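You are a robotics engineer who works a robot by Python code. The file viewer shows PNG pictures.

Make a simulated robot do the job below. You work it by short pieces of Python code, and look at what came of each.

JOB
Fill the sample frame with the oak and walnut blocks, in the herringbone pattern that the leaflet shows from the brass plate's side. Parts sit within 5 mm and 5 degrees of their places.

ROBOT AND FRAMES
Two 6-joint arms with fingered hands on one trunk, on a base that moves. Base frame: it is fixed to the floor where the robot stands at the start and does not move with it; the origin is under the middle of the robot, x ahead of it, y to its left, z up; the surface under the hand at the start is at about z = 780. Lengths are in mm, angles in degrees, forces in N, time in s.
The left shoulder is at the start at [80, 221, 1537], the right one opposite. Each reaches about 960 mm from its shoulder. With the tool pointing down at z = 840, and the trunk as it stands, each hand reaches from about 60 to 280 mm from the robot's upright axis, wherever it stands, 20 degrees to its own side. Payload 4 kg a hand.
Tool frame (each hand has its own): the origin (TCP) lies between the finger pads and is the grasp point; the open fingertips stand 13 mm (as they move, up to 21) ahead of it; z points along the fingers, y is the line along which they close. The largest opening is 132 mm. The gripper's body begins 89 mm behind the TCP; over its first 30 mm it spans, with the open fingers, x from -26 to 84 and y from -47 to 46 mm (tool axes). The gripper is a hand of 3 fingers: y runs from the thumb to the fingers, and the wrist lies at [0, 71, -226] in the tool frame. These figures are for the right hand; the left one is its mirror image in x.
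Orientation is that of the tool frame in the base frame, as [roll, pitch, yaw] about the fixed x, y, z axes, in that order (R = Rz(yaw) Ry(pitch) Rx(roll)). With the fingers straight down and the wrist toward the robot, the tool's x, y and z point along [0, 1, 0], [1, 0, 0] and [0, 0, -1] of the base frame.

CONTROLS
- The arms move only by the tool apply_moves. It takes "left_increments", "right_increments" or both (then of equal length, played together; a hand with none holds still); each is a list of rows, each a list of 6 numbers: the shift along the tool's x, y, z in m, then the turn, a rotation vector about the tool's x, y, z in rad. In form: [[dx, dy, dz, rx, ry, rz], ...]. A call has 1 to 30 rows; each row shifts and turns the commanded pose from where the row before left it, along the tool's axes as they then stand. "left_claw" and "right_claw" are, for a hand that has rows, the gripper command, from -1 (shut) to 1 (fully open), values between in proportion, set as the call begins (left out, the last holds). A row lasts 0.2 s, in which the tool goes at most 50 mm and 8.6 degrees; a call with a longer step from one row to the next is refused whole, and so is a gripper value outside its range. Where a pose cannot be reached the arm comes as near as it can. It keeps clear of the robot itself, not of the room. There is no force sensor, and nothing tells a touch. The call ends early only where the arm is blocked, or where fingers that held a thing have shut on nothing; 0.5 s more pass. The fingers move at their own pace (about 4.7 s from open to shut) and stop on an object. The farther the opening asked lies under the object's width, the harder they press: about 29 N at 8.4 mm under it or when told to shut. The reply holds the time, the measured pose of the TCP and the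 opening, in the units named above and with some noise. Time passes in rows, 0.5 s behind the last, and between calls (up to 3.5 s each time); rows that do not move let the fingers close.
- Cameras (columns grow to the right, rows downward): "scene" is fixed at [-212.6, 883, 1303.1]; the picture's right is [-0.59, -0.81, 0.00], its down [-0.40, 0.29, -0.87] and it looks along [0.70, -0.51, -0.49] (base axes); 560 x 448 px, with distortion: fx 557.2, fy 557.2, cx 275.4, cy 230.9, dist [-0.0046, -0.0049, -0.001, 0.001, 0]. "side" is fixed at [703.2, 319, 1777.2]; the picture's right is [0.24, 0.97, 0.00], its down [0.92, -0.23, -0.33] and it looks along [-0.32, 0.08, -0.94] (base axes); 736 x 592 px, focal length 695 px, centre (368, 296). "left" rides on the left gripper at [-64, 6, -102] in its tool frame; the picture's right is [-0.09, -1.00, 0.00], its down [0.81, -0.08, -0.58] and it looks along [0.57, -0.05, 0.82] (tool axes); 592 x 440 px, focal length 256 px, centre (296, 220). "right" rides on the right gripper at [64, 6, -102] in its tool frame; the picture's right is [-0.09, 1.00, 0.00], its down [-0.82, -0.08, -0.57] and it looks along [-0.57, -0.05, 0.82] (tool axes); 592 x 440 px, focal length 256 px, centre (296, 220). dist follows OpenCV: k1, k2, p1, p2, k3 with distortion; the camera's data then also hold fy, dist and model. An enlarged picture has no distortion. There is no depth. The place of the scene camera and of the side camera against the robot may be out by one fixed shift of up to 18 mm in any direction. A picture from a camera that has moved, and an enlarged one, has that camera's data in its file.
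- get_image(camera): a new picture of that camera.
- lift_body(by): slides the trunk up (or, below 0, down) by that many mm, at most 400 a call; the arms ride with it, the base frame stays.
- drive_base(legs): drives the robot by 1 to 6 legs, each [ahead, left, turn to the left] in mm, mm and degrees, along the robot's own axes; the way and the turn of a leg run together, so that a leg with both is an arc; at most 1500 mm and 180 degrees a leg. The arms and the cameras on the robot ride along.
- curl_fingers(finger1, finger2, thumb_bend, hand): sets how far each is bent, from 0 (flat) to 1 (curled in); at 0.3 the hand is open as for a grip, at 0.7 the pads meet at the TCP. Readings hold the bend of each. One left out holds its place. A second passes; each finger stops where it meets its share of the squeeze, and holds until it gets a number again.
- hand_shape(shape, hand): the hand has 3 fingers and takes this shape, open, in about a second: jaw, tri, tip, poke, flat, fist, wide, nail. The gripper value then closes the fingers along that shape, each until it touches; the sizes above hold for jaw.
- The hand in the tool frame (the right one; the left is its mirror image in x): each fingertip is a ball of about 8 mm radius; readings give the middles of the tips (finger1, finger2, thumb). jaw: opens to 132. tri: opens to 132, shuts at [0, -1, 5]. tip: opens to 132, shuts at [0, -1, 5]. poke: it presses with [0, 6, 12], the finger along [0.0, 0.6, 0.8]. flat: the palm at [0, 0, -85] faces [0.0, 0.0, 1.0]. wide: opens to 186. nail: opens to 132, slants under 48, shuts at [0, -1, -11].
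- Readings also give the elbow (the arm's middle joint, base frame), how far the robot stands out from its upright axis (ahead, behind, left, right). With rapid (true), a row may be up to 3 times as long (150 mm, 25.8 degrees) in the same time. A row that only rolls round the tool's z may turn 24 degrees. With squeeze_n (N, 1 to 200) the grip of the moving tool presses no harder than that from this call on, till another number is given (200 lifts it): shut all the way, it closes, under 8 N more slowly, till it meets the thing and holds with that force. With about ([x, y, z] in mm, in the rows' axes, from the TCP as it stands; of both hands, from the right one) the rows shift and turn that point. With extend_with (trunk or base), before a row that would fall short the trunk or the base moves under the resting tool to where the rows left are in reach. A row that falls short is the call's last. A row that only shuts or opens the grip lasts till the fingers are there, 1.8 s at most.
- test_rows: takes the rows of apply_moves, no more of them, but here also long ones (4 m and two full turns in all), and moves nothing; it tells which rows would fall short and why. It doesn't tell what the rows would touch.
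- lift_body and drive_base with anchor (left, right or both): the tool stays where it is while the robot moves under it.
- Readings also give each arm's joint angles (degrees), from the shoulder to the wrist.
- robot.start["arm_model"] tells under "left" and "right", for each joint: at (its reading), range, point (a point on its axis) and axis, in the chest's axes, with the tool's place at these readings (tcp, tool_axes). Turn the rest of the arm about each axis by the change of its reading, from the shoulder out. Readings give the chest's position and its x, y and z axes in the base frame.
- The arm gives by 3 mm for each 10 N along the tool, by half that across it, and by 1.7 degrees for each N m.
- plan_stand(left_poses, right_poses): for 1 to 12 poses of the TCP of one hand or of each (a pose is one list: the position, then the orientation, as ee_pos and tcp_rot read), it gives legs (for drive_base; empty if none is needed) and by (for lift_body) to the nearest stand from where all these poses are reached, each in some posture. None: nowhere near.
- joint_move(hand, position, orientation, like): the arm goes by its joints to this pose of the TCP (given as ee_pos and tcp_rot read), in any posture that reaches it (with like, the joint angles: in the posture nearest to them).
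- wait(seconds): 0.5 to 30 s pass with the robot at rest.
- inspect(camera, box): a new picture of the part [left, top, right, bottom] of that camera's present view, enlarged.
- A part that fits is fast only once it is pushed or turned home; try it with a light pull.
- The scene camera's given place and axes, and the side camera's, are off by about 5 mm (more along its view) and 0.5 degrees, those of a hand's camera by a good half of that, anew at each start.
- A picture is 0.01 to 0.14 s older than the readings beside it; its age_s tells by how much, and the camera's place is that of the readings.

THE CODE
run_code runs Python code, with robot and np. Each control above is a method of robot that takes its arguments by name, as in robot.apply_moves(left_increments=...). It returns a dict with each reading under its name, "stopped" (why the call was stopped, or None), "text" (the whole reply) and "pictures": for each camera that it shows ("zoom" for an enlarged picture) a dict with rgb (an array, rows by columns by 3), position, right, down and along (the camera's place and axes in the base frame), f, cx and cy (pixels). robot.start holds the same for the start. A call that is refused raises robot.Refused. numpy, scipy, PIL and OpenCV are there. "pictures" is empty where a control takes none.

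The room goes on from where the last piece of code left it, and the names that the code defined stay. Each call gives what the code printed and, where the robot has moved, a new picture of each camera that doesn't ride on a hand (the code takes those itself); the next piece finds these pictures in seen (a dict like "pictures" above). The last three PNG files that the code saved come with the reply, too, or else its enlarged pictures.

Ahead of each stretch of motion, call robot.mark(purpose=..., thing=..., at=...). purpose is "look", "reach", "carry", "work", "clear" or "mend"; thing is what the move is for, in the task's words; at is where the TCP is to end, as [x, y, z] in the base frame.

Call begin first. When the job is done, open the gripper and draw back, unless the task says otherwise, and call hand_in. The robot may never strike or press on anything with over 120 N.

Request:
begin()

```text
The code runs in /workdir/runs/start0.
t: 0.0
left_ee_pos: [370.2, 222.1, 988.5]
left_tcp_rot: [151.2, 0.2, 89.9]
left_finger_gap: 131.9
left_shape: jaw
left_bend: [0.3, 0.3, 0.3]
left_fingertips: [[-11.8, 73.6, 4.8], [12.2, 73.3, 5.2], [0.0, -74.9, 4.3]]
left_joint angles: [0.0, -21.3, 0.0, 125.4, 0.0, -115.1, 0.0]
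left_elbow: [-21.5, 217.5, 1173.9]
right_ee_pos: [565.0, 81.2, 987.5]
right_tcp_rot: [-179.9, 0.1, 90.0]
right_finger_gap: 131.9
right_shape: jaw
right_bend: [0.3, 0.3, 0.3]
right_fingertips: [[12.4, 73.2, 5.6], [-11.7, 73.4, 4.4], [-0.3, -75.5, 3.3]]
right_joint angles: [-28.5, 46.8, 0.0, 33.7, 19.8, -115.4, 31.4]
right_elbow: [343.6, -79.9, 1307.5]
trunk travel left (down, up): [-790.0, 50.0]
robot x, y, heading: [-0.0, 0.4, -0.1]
stands out: [702.0, 290.0, 294.0, 317.0]
chest position: [3.1, 2.2, 1537.1]
chest axes: [[1.0, 0.0, -0.0021], [0.0, 1.0, -0.0009], [0.0021, 0.0009, 1.0]]
at 0 s; pictures: scene, side
```

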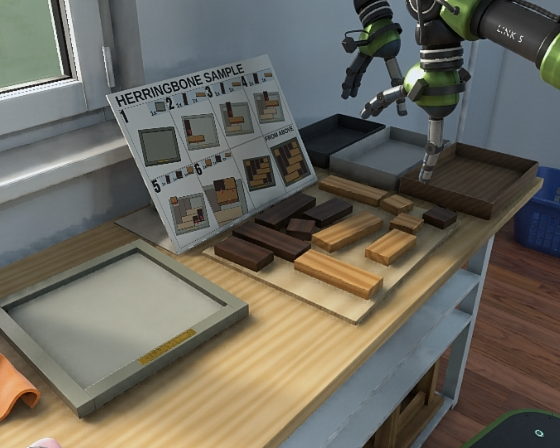

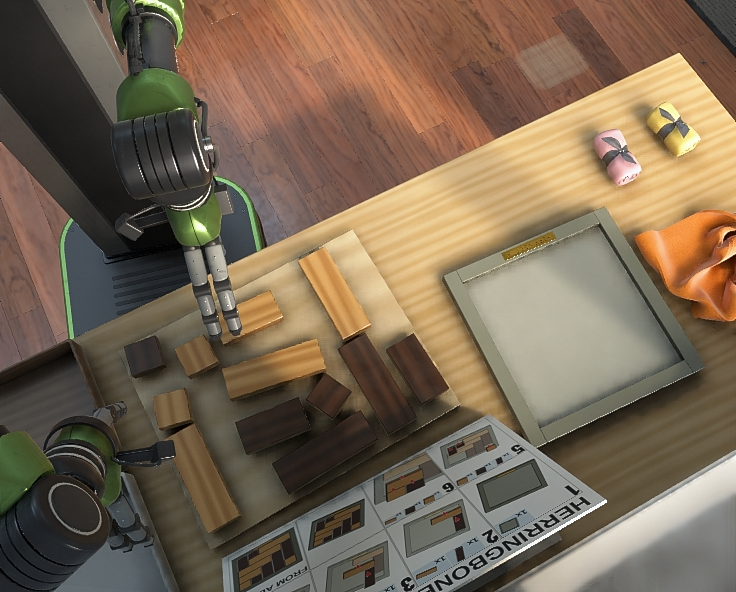

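```python
from PIL import Image
import cv2
def save(p,name):
    Image.fromarray(p['rgb']).save(name)
r=robot.inspect(camera='scene',box=[100,50,320,260])
p=r['pictures']['zoom'];print({k:(v if k!='rgb' else v.shape) for k,v in p.items()})
save(p,'a.png')
r=robot.inspect(camera='scene',box=[230,125,320,200]);save(r['pictures']['zoom'],'b.png')
r=robot.inspect(camera='side',box=[215,470,385,592]);save(r['pictures']['zoom'],'c.png')
print(robot.start.keys()); print(robot.start['arm_model'])
```

```text
{'position': array([-212.6,  883. , 1303.1]), 'right': array([-0.5885, -0.8085,  0.    ]), 'down': array([-0.4001,  0.2913, -0.8689]), 'along': array([ 0.7025, -0.5114, -0.4949]), 'f': 1180.9, 'cx': 418.8, 'cy': 383.5, 'age_s': 0.029, 'rgb': (445, 560, 3)}
dict_keys(['stopped', 'text', 't', 'left_ee_pos', 'left_tcp_rot', 'left_finger_gap', 'left_shape', 'left_bend', 'left_fingertips', 'left_joint angles', 'left_elbow', 'right_ee_pos', 'right_tcp_rot', 'right_finger_gap', 'right_shape', 'right_bend', 'right_fingertips', 'right_joint angles', 'right_elbow', 'trunk travel left (down, up)', 'robot x, y, heading', 'stands out', 'chest position', 'chest axes', 'pictures', 'arm_model'])
{'left': {'at': [0.0, -21.29, 0.0, 125.4, 0.0, -115.1, 0.0], 'range': [[-107.0, 107.0], [-66.0, 124.0], [0.0, 0.0], [2.0, 147.0], [-164.0, 164.0], [-115.0, 115.0], [-172.0, 172.0]], 'point': [[76.6, 219.4, 104.1], [76.8, 219.5, 0.5], [36.2, 219.6, -104.4], [-23.2, 219.8, -362.9], [92.2, 219.8, -372.8], [317.6, 219.8, -315.6], [304.4, 219.8, -384.3]], 'axis': [[-0.0021, -0.0009, 1.0], [0.0, -1.0, -0.0009], [0.0, 0.0, 0.0], [0.0, -1.0, -0.0009], [-0.9693, 0.0002, -0.2459], [0.0, -1.0, -0.0009], [0.1886, -0.0009, 0.9821]], 'slides': [False, False, False, False, False, False, False], 'tcp': [365.7, 220.0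, -547.1], 'tool_axes': [[0.0, 1.0, 0.0009], [0.8735, -0.0004, 0.4868], [0.4868, 0.0008, -0.8735]]}, 'right': {'at': [-28.49, 46.75, 0.0, 33.72, 19.82, -115.45, 31.39], 'range': [[-107.0, 107.0], [-66.0, 124.0], [0.0, 0.0], [2.0, 147.0], [-164.0, 164.0], [-115.0, 115.0], [-172.0, 172.0]], 'point': [[76.6, -222.3, 103.7], [76.8, -222.2, 0.1], [149.0, -183.0, -76.8], [340.2, -79.3, -228.5], [429.7, -30.8, -283.8], [631.3, 78.6, -321.8], [586.5, 78.7, -375.6]], 'axis': [[0.0021, 0.0009, -1.0], [0.4769, -0.8789, 0.0002], [0.0, 0.0, 0.0], [0.4769, -0.8789, 0.0002], [0.8672, 0.4705, -0.1633], [0.4001, -0.8534, -0.3342], [-0.6404, 0.0006, -0.768]], 'slides': [False, False, False, False, False, False, False], 'tcp': [561.3, 78.8, -547.6], 'tool_axes': [[0.0, 1.0, 0.0008], [1.0, 0.0, 0.0031], [0.0031, 0.0008, -1.0]]}}
at 0 s; pictures: a.png, b.png, c.png
```

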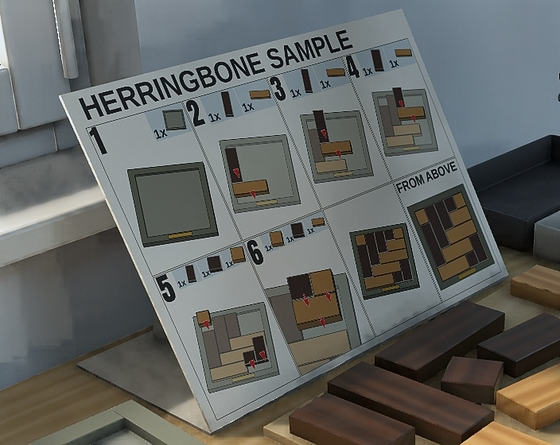

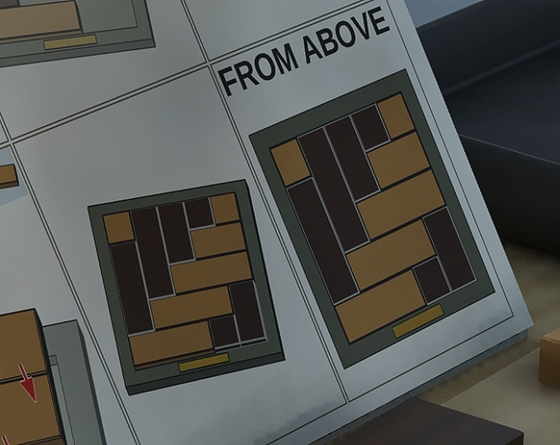

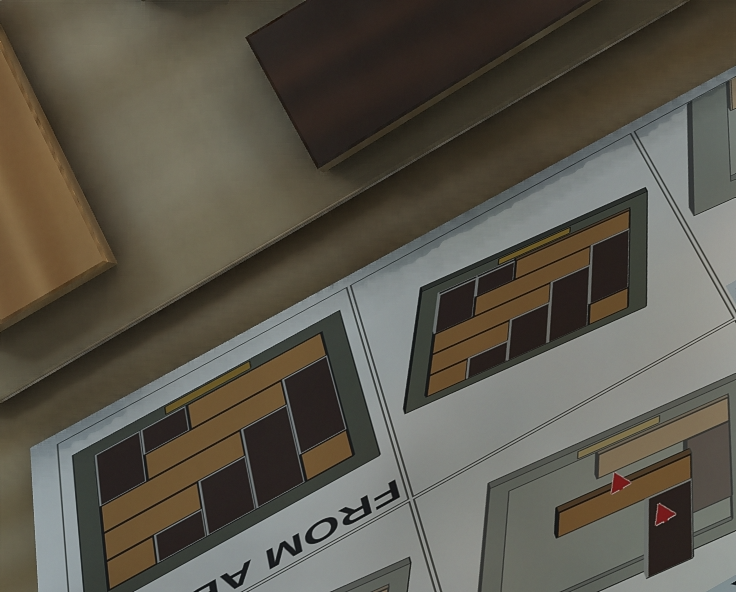

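```python
r=robot.inspect(camera='scene',box=[255,130,325,196]);p=r['pictures']['zoom'];save(p,'a.png')
r=robot.inspect(camera='scene',box=[160,70,290,165]);save(r['pictures']['zoom'],'b.png')
r=robot.inspect(camera='scene',box=[145,145,260,245]);save(r['pictures']['zoom'],'c.png')
```

```text
at 0 s; pictures: a.png, b.png, c.png
```

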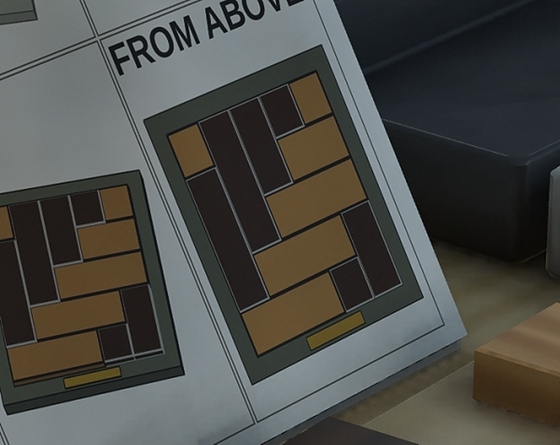

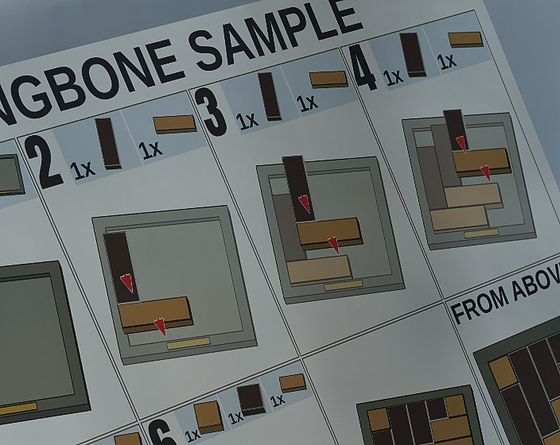

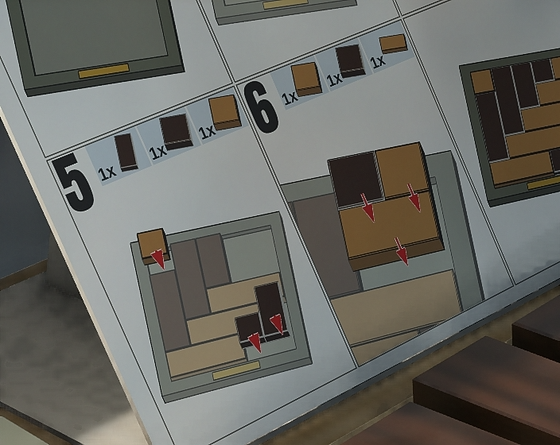

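```python
Z={}
def zoom(cam,box,name):
    r=robot.inspect(camera=cam,box=box);p=r['pictures']['zoom'];Z[name]=p;save(p,name+'.png');return p
zoom('side',[430,195,720,455],'s_frame')
zoom('side',[110,220,470,550],'s_blocks')
zoom('scene',[200,160,470,330],'c_blocks')
for k,p in Z.items(): print(k,{k:(v if k!='rgb' else v.shape) for k,v in p.items()})
```

```text
s_frame {'position': array([ 703.2,  319. , 1777.2]), 'right': array([0.2401, 0.9707, 0.    ]), 'down': array([ 0.9167, -0.2267, -0.3291]), 'along': array([-0.3195,  0.079 , -0.9443]), 'f': 1583.4, 'cx': -101.9, 'cy': 230.0, 'age_s': 0.029, 'rgb': (592, 736, 3)}
s_blocks {'position': array([ 703.2,  319. , 1777.2]), 'right': array([0.2401, 0.9707, 0.    ]), 'down': array([ 0.9167, -0.2267, -0.3291]), 'along': array([-0.3195,  0.079 , -0.9443]), 'f': 1247.6, 'cx': 507.9, 'cy': 136.3, 'age_s': 0.029, 'rgb': (592, 736, 3)}
c_blocks {'position': array([-212.6,  883. , 1303.1]), 'right': array([-0.5885, -0.8085,  0.    ]), 'down': array([-0.4001,  0.2913, -0.8689]), 'along': array([ 0.7025, -0.5114, -0.4949]), 'f': 1155.2, 'cx': 156.5, 'cy': 193.2, 'age_s': 0.029, 'rgb': (445, 560, 3)}
at 0 s; pictures: s_frame.png, s_blocks.png, c_blocks.png
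```

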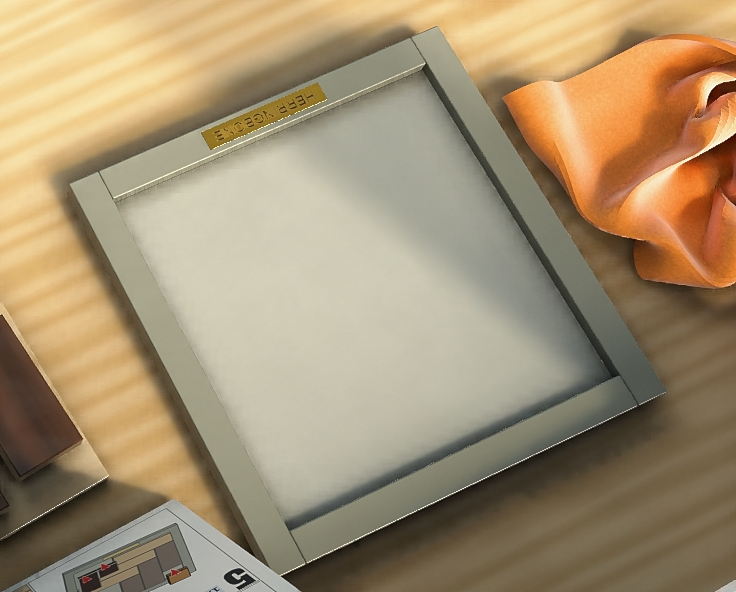

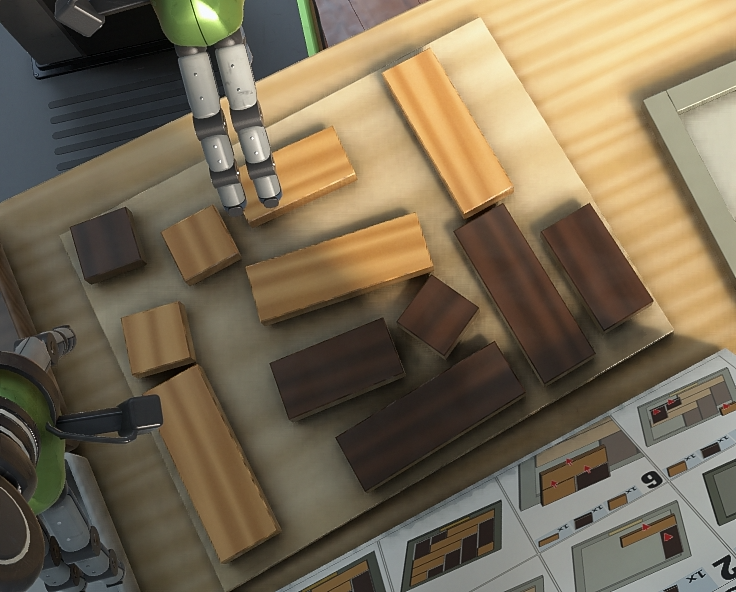

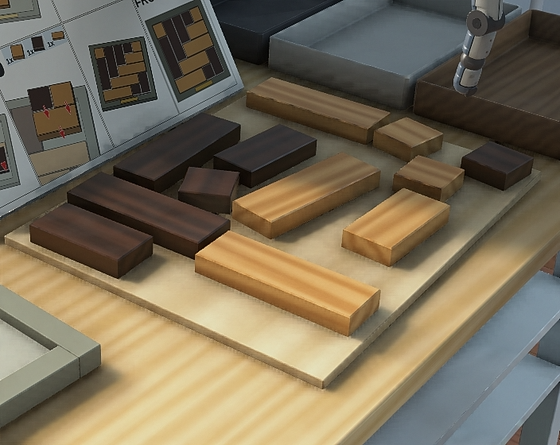

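```python
def img(cam,name=None):
    r=robot.get_image(camera=cam);p=r['pictures'][cam];p['r']={k:v for k,v in r.items() if k!='pictures'}
    if name: Z[name]=p;save(p,name+'.png')
    return p
img('left','l0');img('right','r0')
for k in ['l0','r0']: print(k,{k:(v if k!='rgb' else v.shape) for k,v in Z[k].items() if k!='r'})
print(Z['l0']['r']['text'])
print({k:(v if k!='rgb' else v.shape) for k,v in robot.start['pictures']['scene'].items()})
```

```text
l0 {'position': array([ 326. ,  156.3, 1080.2]), 'right': array([-0.8717, -0.0934, -0.4811]), 'down': array([-0.3446,  0.8149,  0.466 ]), 'along': array([ 0.3485,  0.5719, -0.7426]), 'f': 256.1, 'cx': 296.0, 'cy': 220.0, 'age_s': 0.033, 'rgb': (440, 592, 3)}
r0 {'position': array([ 570.6,  144.4, 1089.2]), 'right': array([ 0.9957, -0.0926, -0.0025]), 'down': array([-0.0742, -0.8135,  0.5768]), 'along': array([-0.0555, -0.5742, -0.8168]), 'f': 256.1, 'cx': 296.0, 'cy': 220.0, 'age_s': 0.025, 'rgb': (440, 592, 3)}
taken
{'position': array([-212.6,  883. , 1303.1]), 'right': array([-0.5885, -0.8085,  0.    ]), 'down': array([-0.4001,  0.2913, -0.8689]), 'along': array([ 0.7025, -0.5114, -0.4949]), 'f': 557.2, 'cx': 275.4, 'cy': 230.9, 'fy': 557.2, 'dist': array([-0.0046, -0.0049, -0.001 ,  0.001 ,  0.    ]), 'model': 'radial', 'age_s': 0.029, 'rgb': (448, 560, 3)}
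at 0 s; pictures: l0.png, r0.png
```

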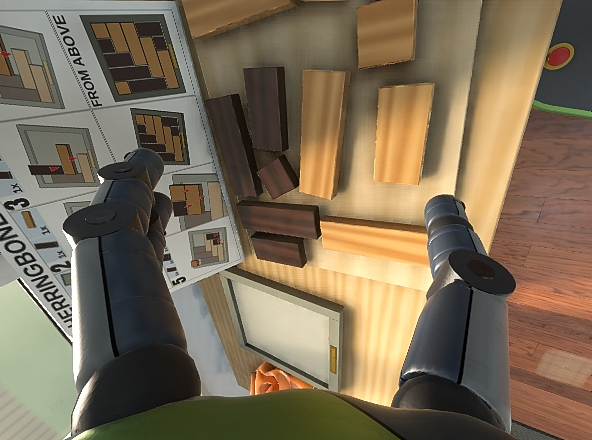

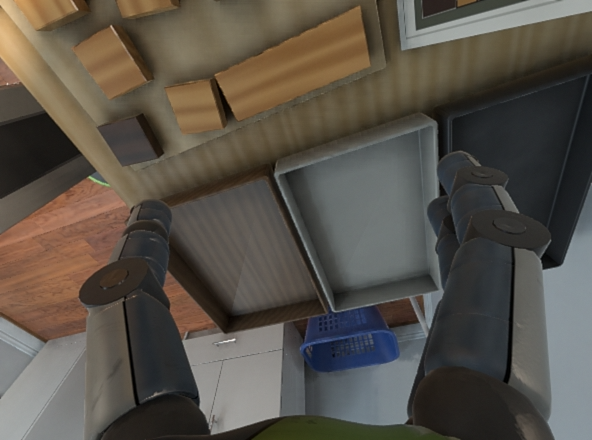

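```python
def ray(p,u,v):
    d=p['along']+p['right']*(u-p['cx'])/p['f']+p['down']*(v-p['cy'])/p['f']
    return np.array(p['position'],float),d/np.linalg.norm(d)
def onz(p,u,v,z):
    o,d=ray(p,u,v);return o+d*(z-o[2])/d[2]
def proj(p,X):
    X=np.atleast_2d(X)-p['position'];z=X@p['along']
    return np.stack([p['cx']+p['f']*(X@p['right'])/z,p['cy']+p['f']*(X@p['down'])/z],1)
def tri(obs):
    A=np.zeros((3,3));b=np.zeros(3);rs=[]
    for p,u,v in obs:
        o,d=ray(p,u,v);M=np.eye(3)-np.outer(d,d);A+=M;b+=M@o;rs.append((o,M))
    X=np.linalg.solve(A,b);return X,[round(float(np.linalg.norm(M@(X-o))),1) for o,M in rs]
np.set_printoptions(precision=1,suppress=True,linewidth=160)
print(tri([(Z['s_blocks'],416,212),(Z['c_blocks'],232,202),(Z['l0'],299,190)]))
print(tri([(Z['s_blocks'],431,264),(Z['c_blocks'],232,202),(Z['l0'],299,190)]))
print(tri([(Z['s_blocks'],416,212),(Z['c_blocks'],271,222),(Z['l0'],333,199)]))
print(tri([(Z['s_blocks'],246,266),(Z['c_blocks'],381,169),(Z['l0'],346,71)]))
zoom('left',[190,50,450,280],'l_blocks')
zoom('left',[205,255,365,400],'l_frame')
zoom('scene',[0,230,260,425],'c_frame')
```

```text
(array([438.2, 317.4, 814.1]), [16.3, 12.4, 13.3])
(array([458.5, 317.3, 797.9]), [4.5, 4.2, 5.3])
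(array([411.2, 314.1, 797.7]), [5.9, 4.3, 5.4])
(array([423.5, 171.5, 796.8]), [4.6, 5.3, 5.2])
at 0 s; pictures: l_blocks.png, l_frame.png, c_frame.png
```

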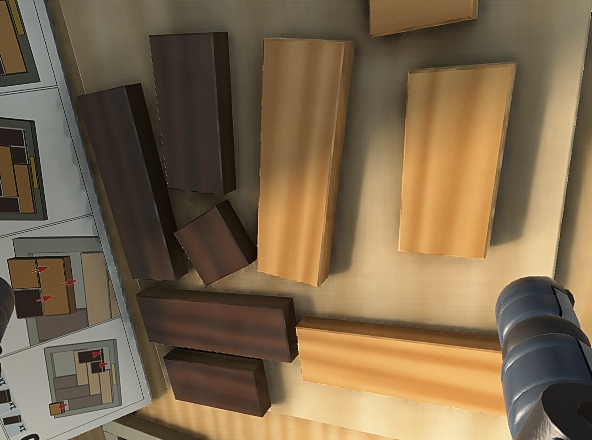

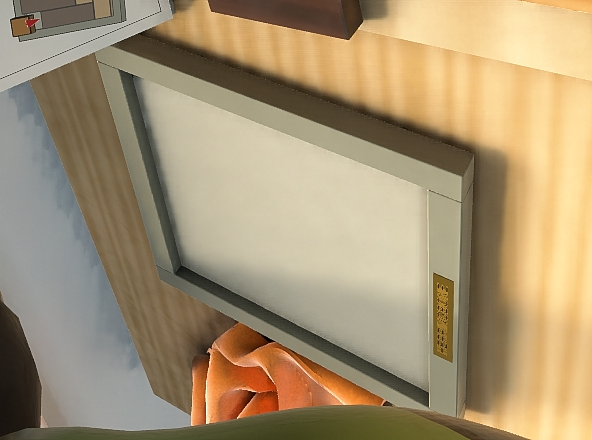

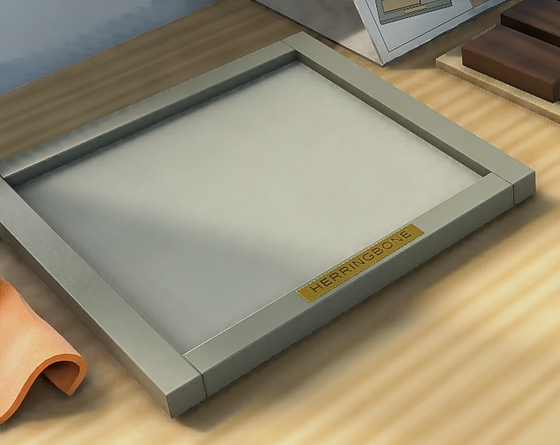

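```python
from scipy.spatial.transform import Rotation as Rot
from scipy.optimize import least_squares
from scipy.ndimage import map_coordinates, gaussian_filter
picks={'O3a':[(383,71),(430,48),(513,187),(465,212)],
'O3b':[(246,266),(416,212),(431,264),(262,320)],
'O3c':[(150,391),(200,365),(280,532),(227,560)],
'O2':[(236,169),(334,125),(356,172),(255,219)],
'O1a':[(163,231),(212,206),(240,251),(188,280)],
'O1b':[(121,318),(179,302),(192,358),(132,373)],
'W1a':[(70,227),(127,208),(141,257),(85,277)],
'W1b':[(431,275),(477,307),(446,354),(397,320)],
'W2a':[(270,362),(383,318),(404,371),(290,418)],
'W2b':[(541,230),(588,204),(653,300),(604,329)],
'W3a':[(455,231),(502,204),(594,352),(545,381)],
'W3b':[(335,437),(494,341),(526,390),(366,490)]}
B0={}
for k,c in picks.items():
    P=np.array([onz(Z['s_blocks'],u,v,802) for u,v in c])
    e=[P[(i+1)%4]-P[i] for i in range(4)];L=[np.linalg.norm(x) for x in e]
    d=(e[0]-e[2]) if L[0]>L[1] else (e[1]-e[3])
    th=np.degrees(np.arctan2(d[1],d[0]));th=(th+90)%180-90
    B0[k]=[*P.mean(0)[:2],th]
    print(k,P.mean(0),np.array(L),round(th,1))
for u,v in [(70,183),(437,27),(666,394),(278,577),(113,200),(425,64),(620,375),(289,530)]:
    print(onz(Z['s_frame'],u,v,800))
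print(tri([(Z['s_frame'],70,183),(Z['c_frame'],535,170)]))
print(tri([(Z['s_frame'],437,27),(Z['c_frame'],165,395)]))
print(tri([(Z['s_frame'],278,577),(Z['c_frame'],301,31)]))
print(tri([(Z['s_frame'],620,375),(Z['c_frame'],3,177)]))
```

```text
O3a [354.1 353.3 802. ] [ 44.5 141.8  44.3 142. ] 15.8
O3b [446.7 243.7 802. ] [141.9  45.  139.6  46.2] -85.3
O3c [572.3 121.2 802. ] [ 42.1 142.2  42.9 141.5] 15.3
O2 [360.6 224.3 802. ] [87.5 45.5 89.5 46.3] -77.7
O1a [401.2 139.3 802. ] [43.3 45.3 46.2 46.6] 18.3
O1b [469.2  92.8 802. ] [46.4 46.3 47.1 44.9] -88.8
W1a [383.   65.1 802. ] [47.2 43.5 46.  44.4] -83.6
W1b [503.9 311.3 802. ] [45.  44.1 47.3 44.5] 41.4
W2a [525.7 226.  802. ] [93.5 45.1 93.6 46.5] -81.8
W2b [495.9 442.9 802. ] [44.1 93.4 45.6 93.9] 17.9
W3a [501.9 381.3 802. ] [ 44.1 140.   44.5 139.6] 17.0
W3b [578.2 289.2 802. ] [141.7  45.4 142.   46.4] -72.5
[367.9 518.8 800. ]
[318.3 793.9 800. ]
[595.2 844.6 800. ]
[644.6 571.1 800. ]
[386.2 543.  800. ]
[342.6 776.3 800. ]
[576.8 821.2 800. ]
[619.2 586.6 800. ]
(array([362.7, 518.5, 789.3]), [2.9, 2.9])
(array([313.1, 798.3, 787.9]), [1.5, 1.5])
(array([642.6, 571.1, 789. ]), [3.0, 3.0])
(array([574.9, 824.1, 790.1]), [2.1, 2.1])
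at 0 s; pictures: none, as the robot has not moved
```

```python
SZ={'scene':(560,448,557.2,275.4,230.9),'side':(736,592,695.,368.,296.),'left':(592,440,256.1,296.,220.),'right':(592,440,256.1,296.,220.)}
def hires(cam,box,s=4,name=None):
    W,H,f,cx,cy=SZ[cam]
    l,t,r_,b=box; tw,th=W/s,H/s
    nx=max(1,int(np.ceil((r_-l-tw)/(tw*0.92)))+1);ny=max(1,int(np.ceil((b-t-th)/(th*0.92)))+1)
    out=np.zeros((int((b-t)*s),int((r_-l)*s),3),np.float32);wt=np.zeros(out.shape[:2],np.float32)
    F=f*s;CX=(cx-l)*s;CY=(cy-t)*s;ps=[]
    for x0 in (np.linspace(l,r_-tw,nx) if nx>1 else [min(max((l+r_-tw)/2,0),W-tw)]):
        for y0 in (np.linspace(t,b-th,ny) if ny>1 else [min(max((t+b-th)/2,0),H-th)]):
            p=robot.inspect(camera=cam,box=[int(round(x0)),int(round(y0)),int(round(x0+tw)),int(round(y0+th))])['pictures']['zoom'];ps.append(p)
            k=p['f']/F
            M=np.array([[k,0,p['cx']-0.5-k*(CX-0.5)],[0,k,p['cy']-0.5-k*(CY-0.5)]])
            h,w=p['rgb'].shape[:2]
            m=np.minimum.outer(np.minimum(np.arange(h),np.arange(h)[::-1]),np.minimum(np.arange(w),np.arange(w)[::-1])).astype(np.float32).clip(0,25)+0.01
            sz=(out.shape[1],out.shape[0])
            a=cv2.warpAffine(p['rgb'].astype(np.float32),M,sz,flags=cv2.INTER_LINEAR|cv2.WARP_INVERSE_MAP,borderMode=cv2.BORDER_REPLICATE)
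            mm=cv2.warpAffine(m,M,sz,flags=cv2.INTER_LINEAR|cv2.WARP_INVERSE_MAP)
            out+=a*mm[...,None];wt+=mm
    out=(out/np.maximum(wt,1e-6)[...,None]).clip(0,255).astype(np.uint8)
    q={k:np.mean([p[k] for p in ps],0) for k in ['position','right','down','along']}
    q.update(f=F,cx=CX,cy=CY,rgb=out,cam=cam,n=len(ps),sd=np.std([p['position'] for p in ps],0))
    if name: Z[name]=q;save(q,name+'.png')
    return q
import time;t0=time.time()
hires('side',[100,195,720,560],4,'S');hires('scene',[0,60,480,425],4,'C');hires('left',[180,0,460,400],4,'L');hires('right',[10,0,400,180],3,'R')
print(time.time()-t0,[(Z[k]['n'],Z[k]['rgb'].shape,Z[k]['sd']) for k in 'SCLR'])
```

```text
35.44361448287964 [(12, (1460, 2480, 3), array([0., 0., 0.])), (16, (1460, 1920, 3), array([0., 0., 0.])), (8, (1600, 1120, 3), array([0., 0., 0.])), (6, (540, 1170, 3), array([0., 0., 0.]))]
at 0 s; pictures: C.png, L.png, R.png
```

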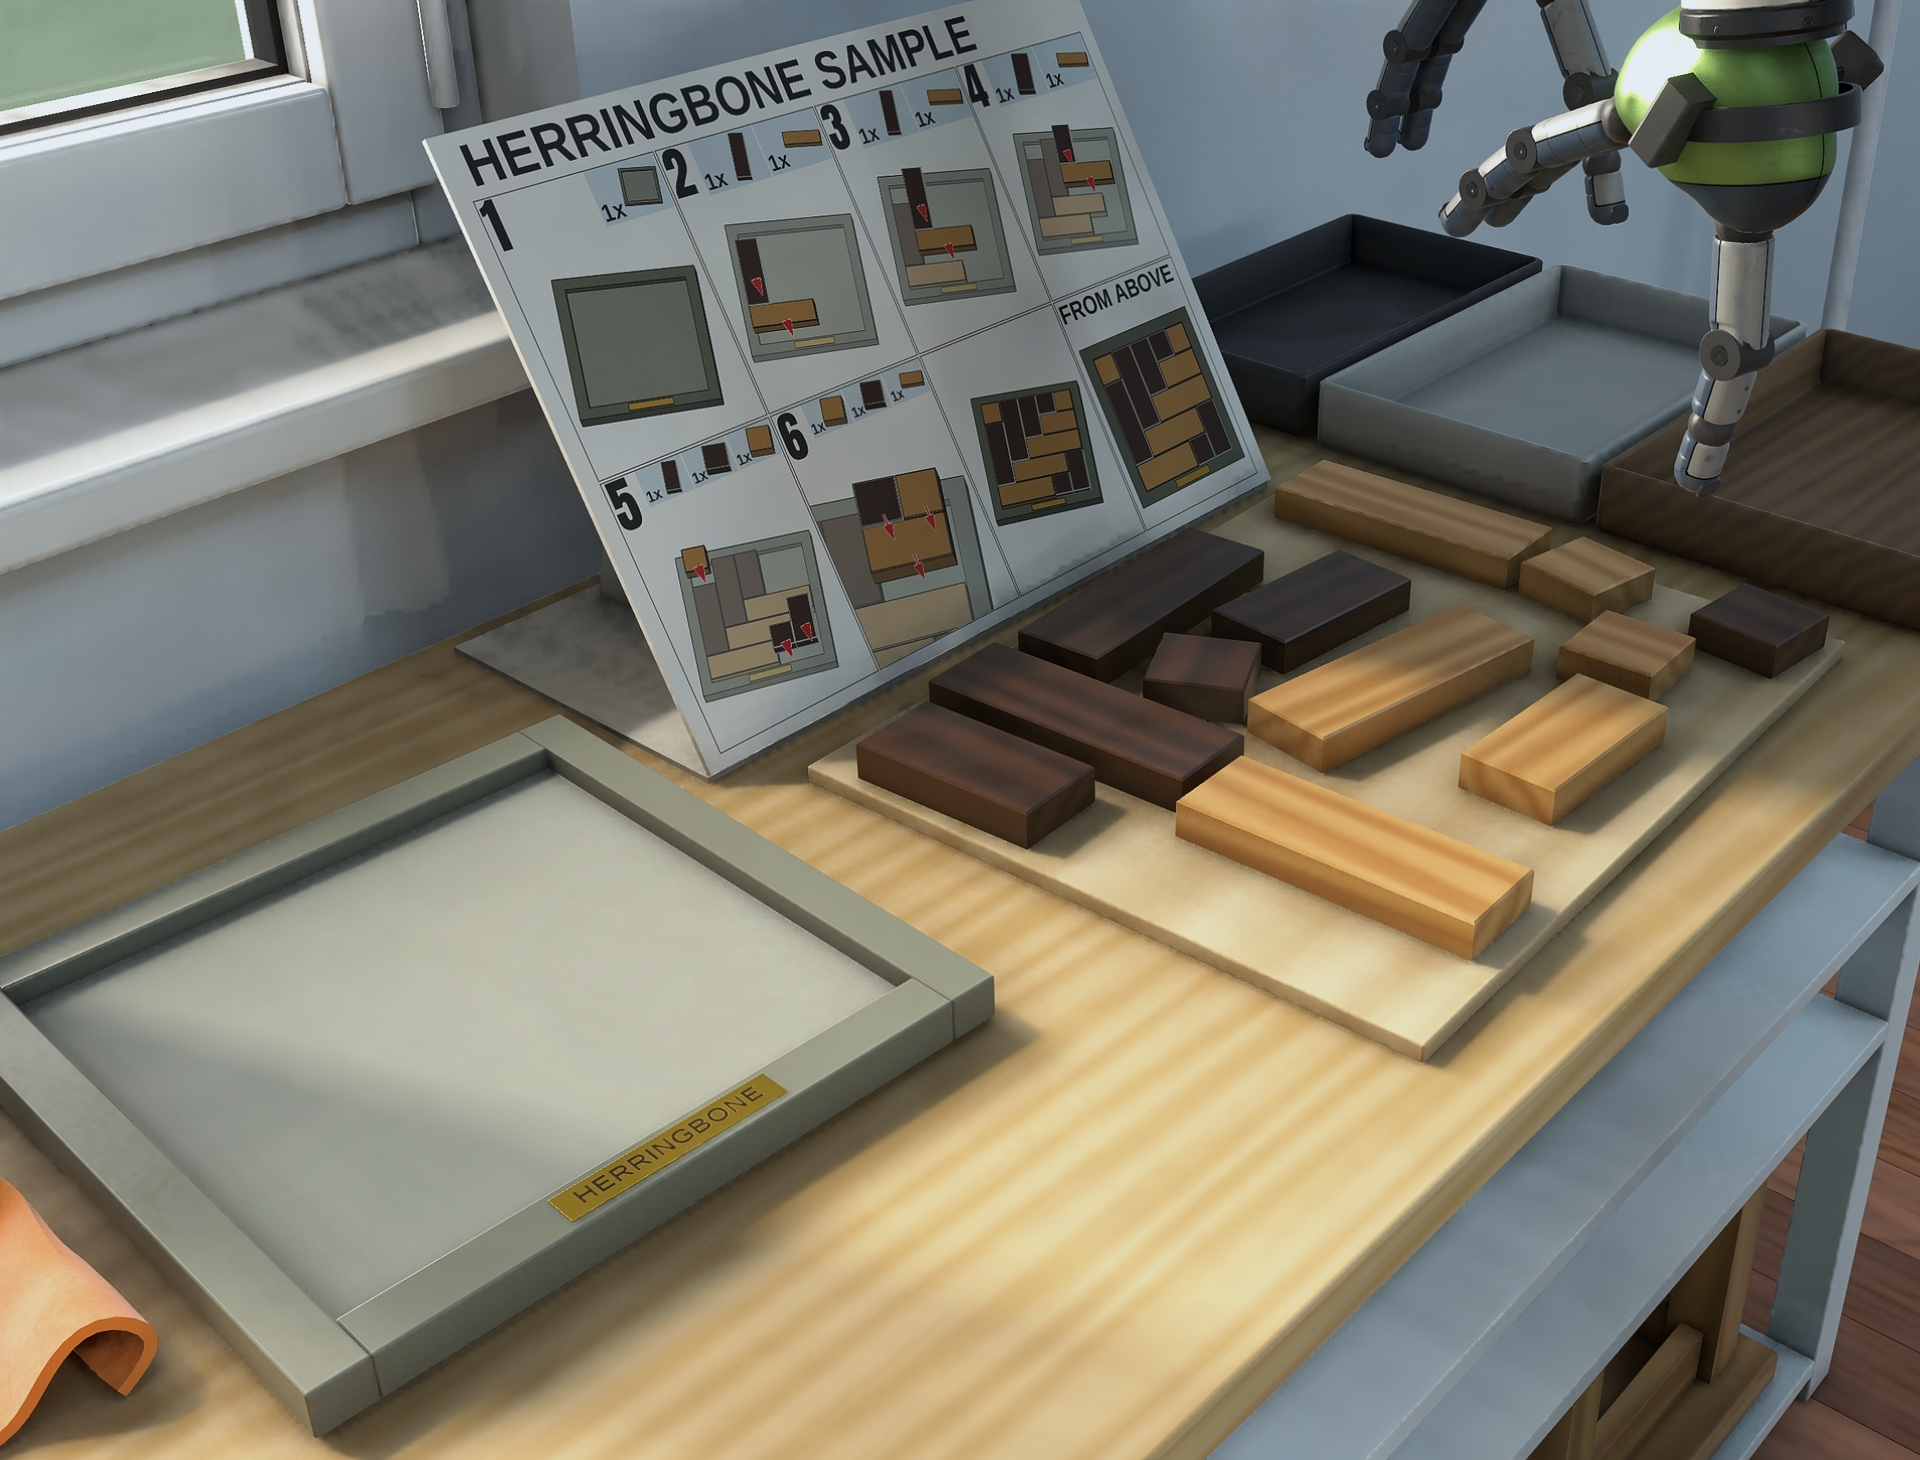

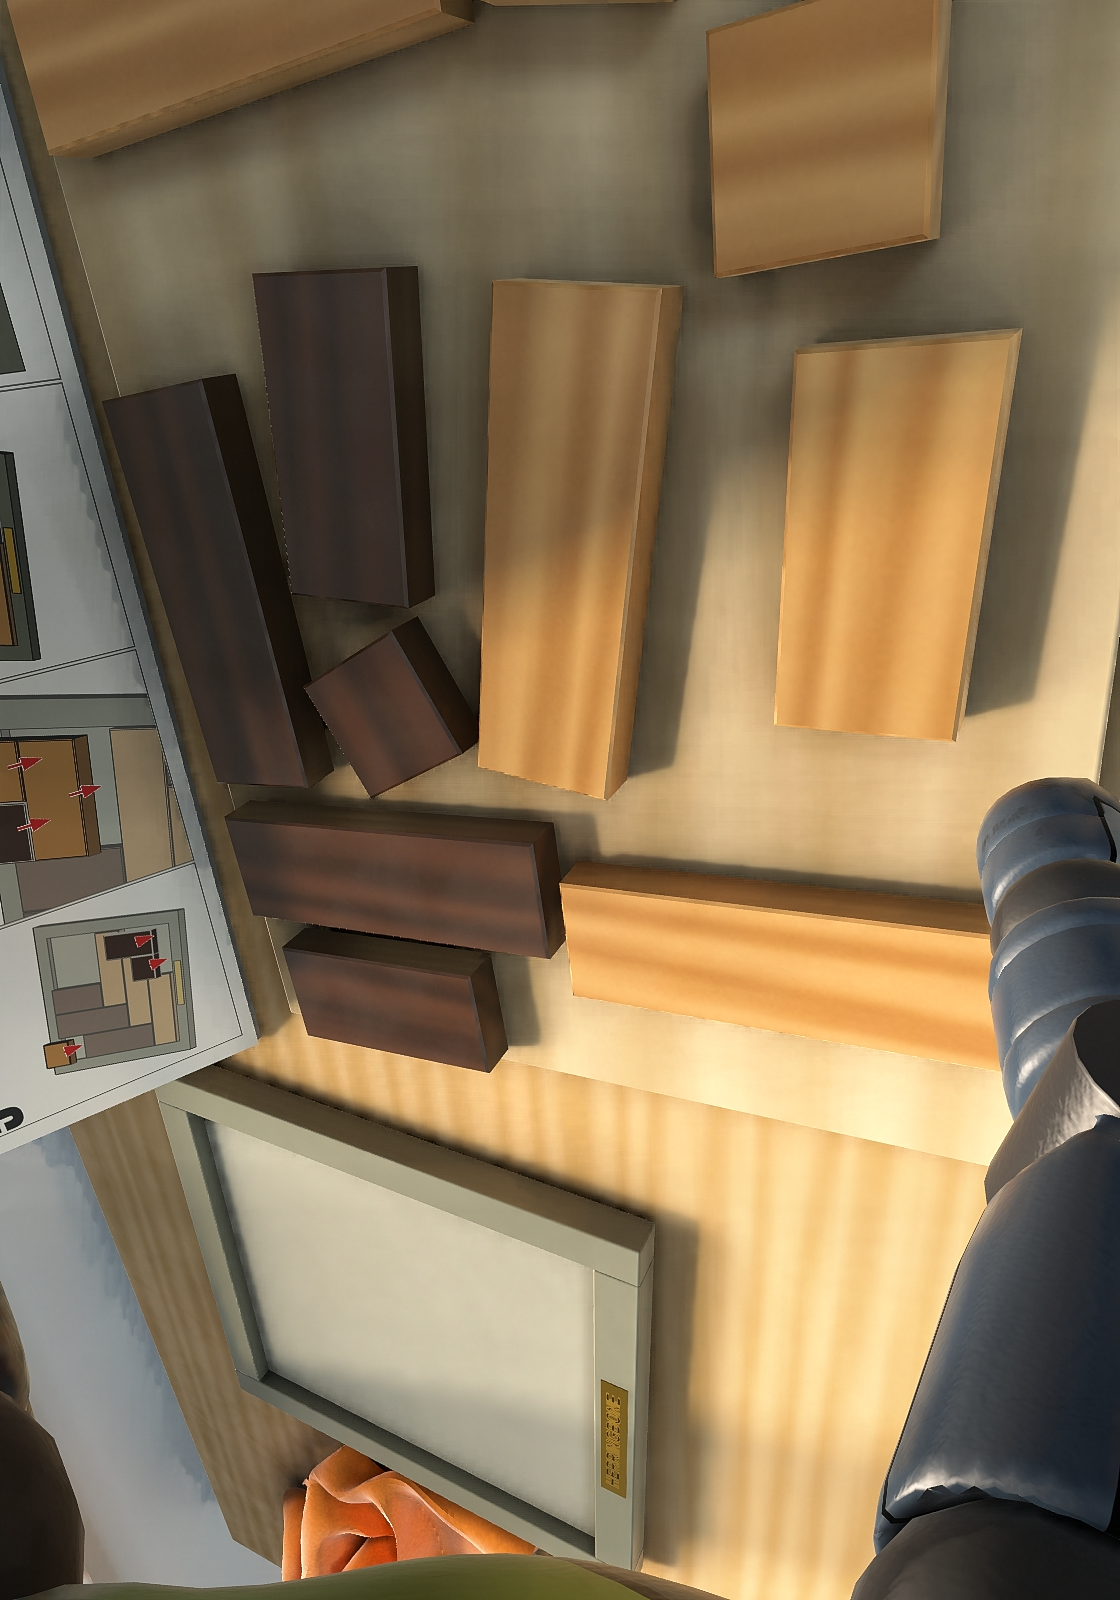

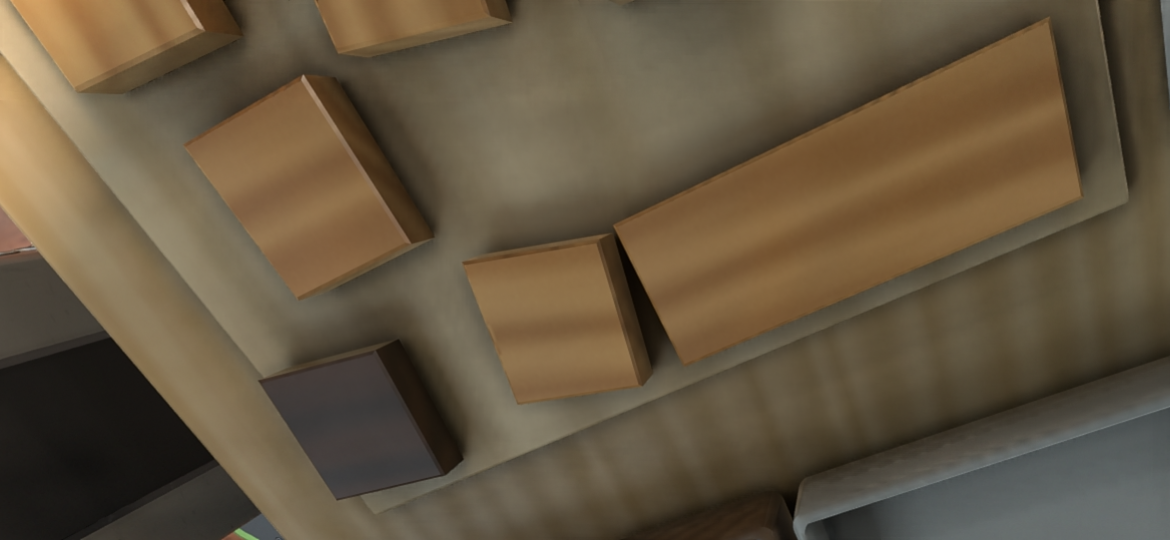

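```python
Image.fromarray(Z['S']['rgb'][:,:1500]).save('a.png');Image.fromarray(Z['S']['rgb'][:1100,1300:]).save('b.png')
```

```text
at 0 s; pictures: a.png, b.png
```

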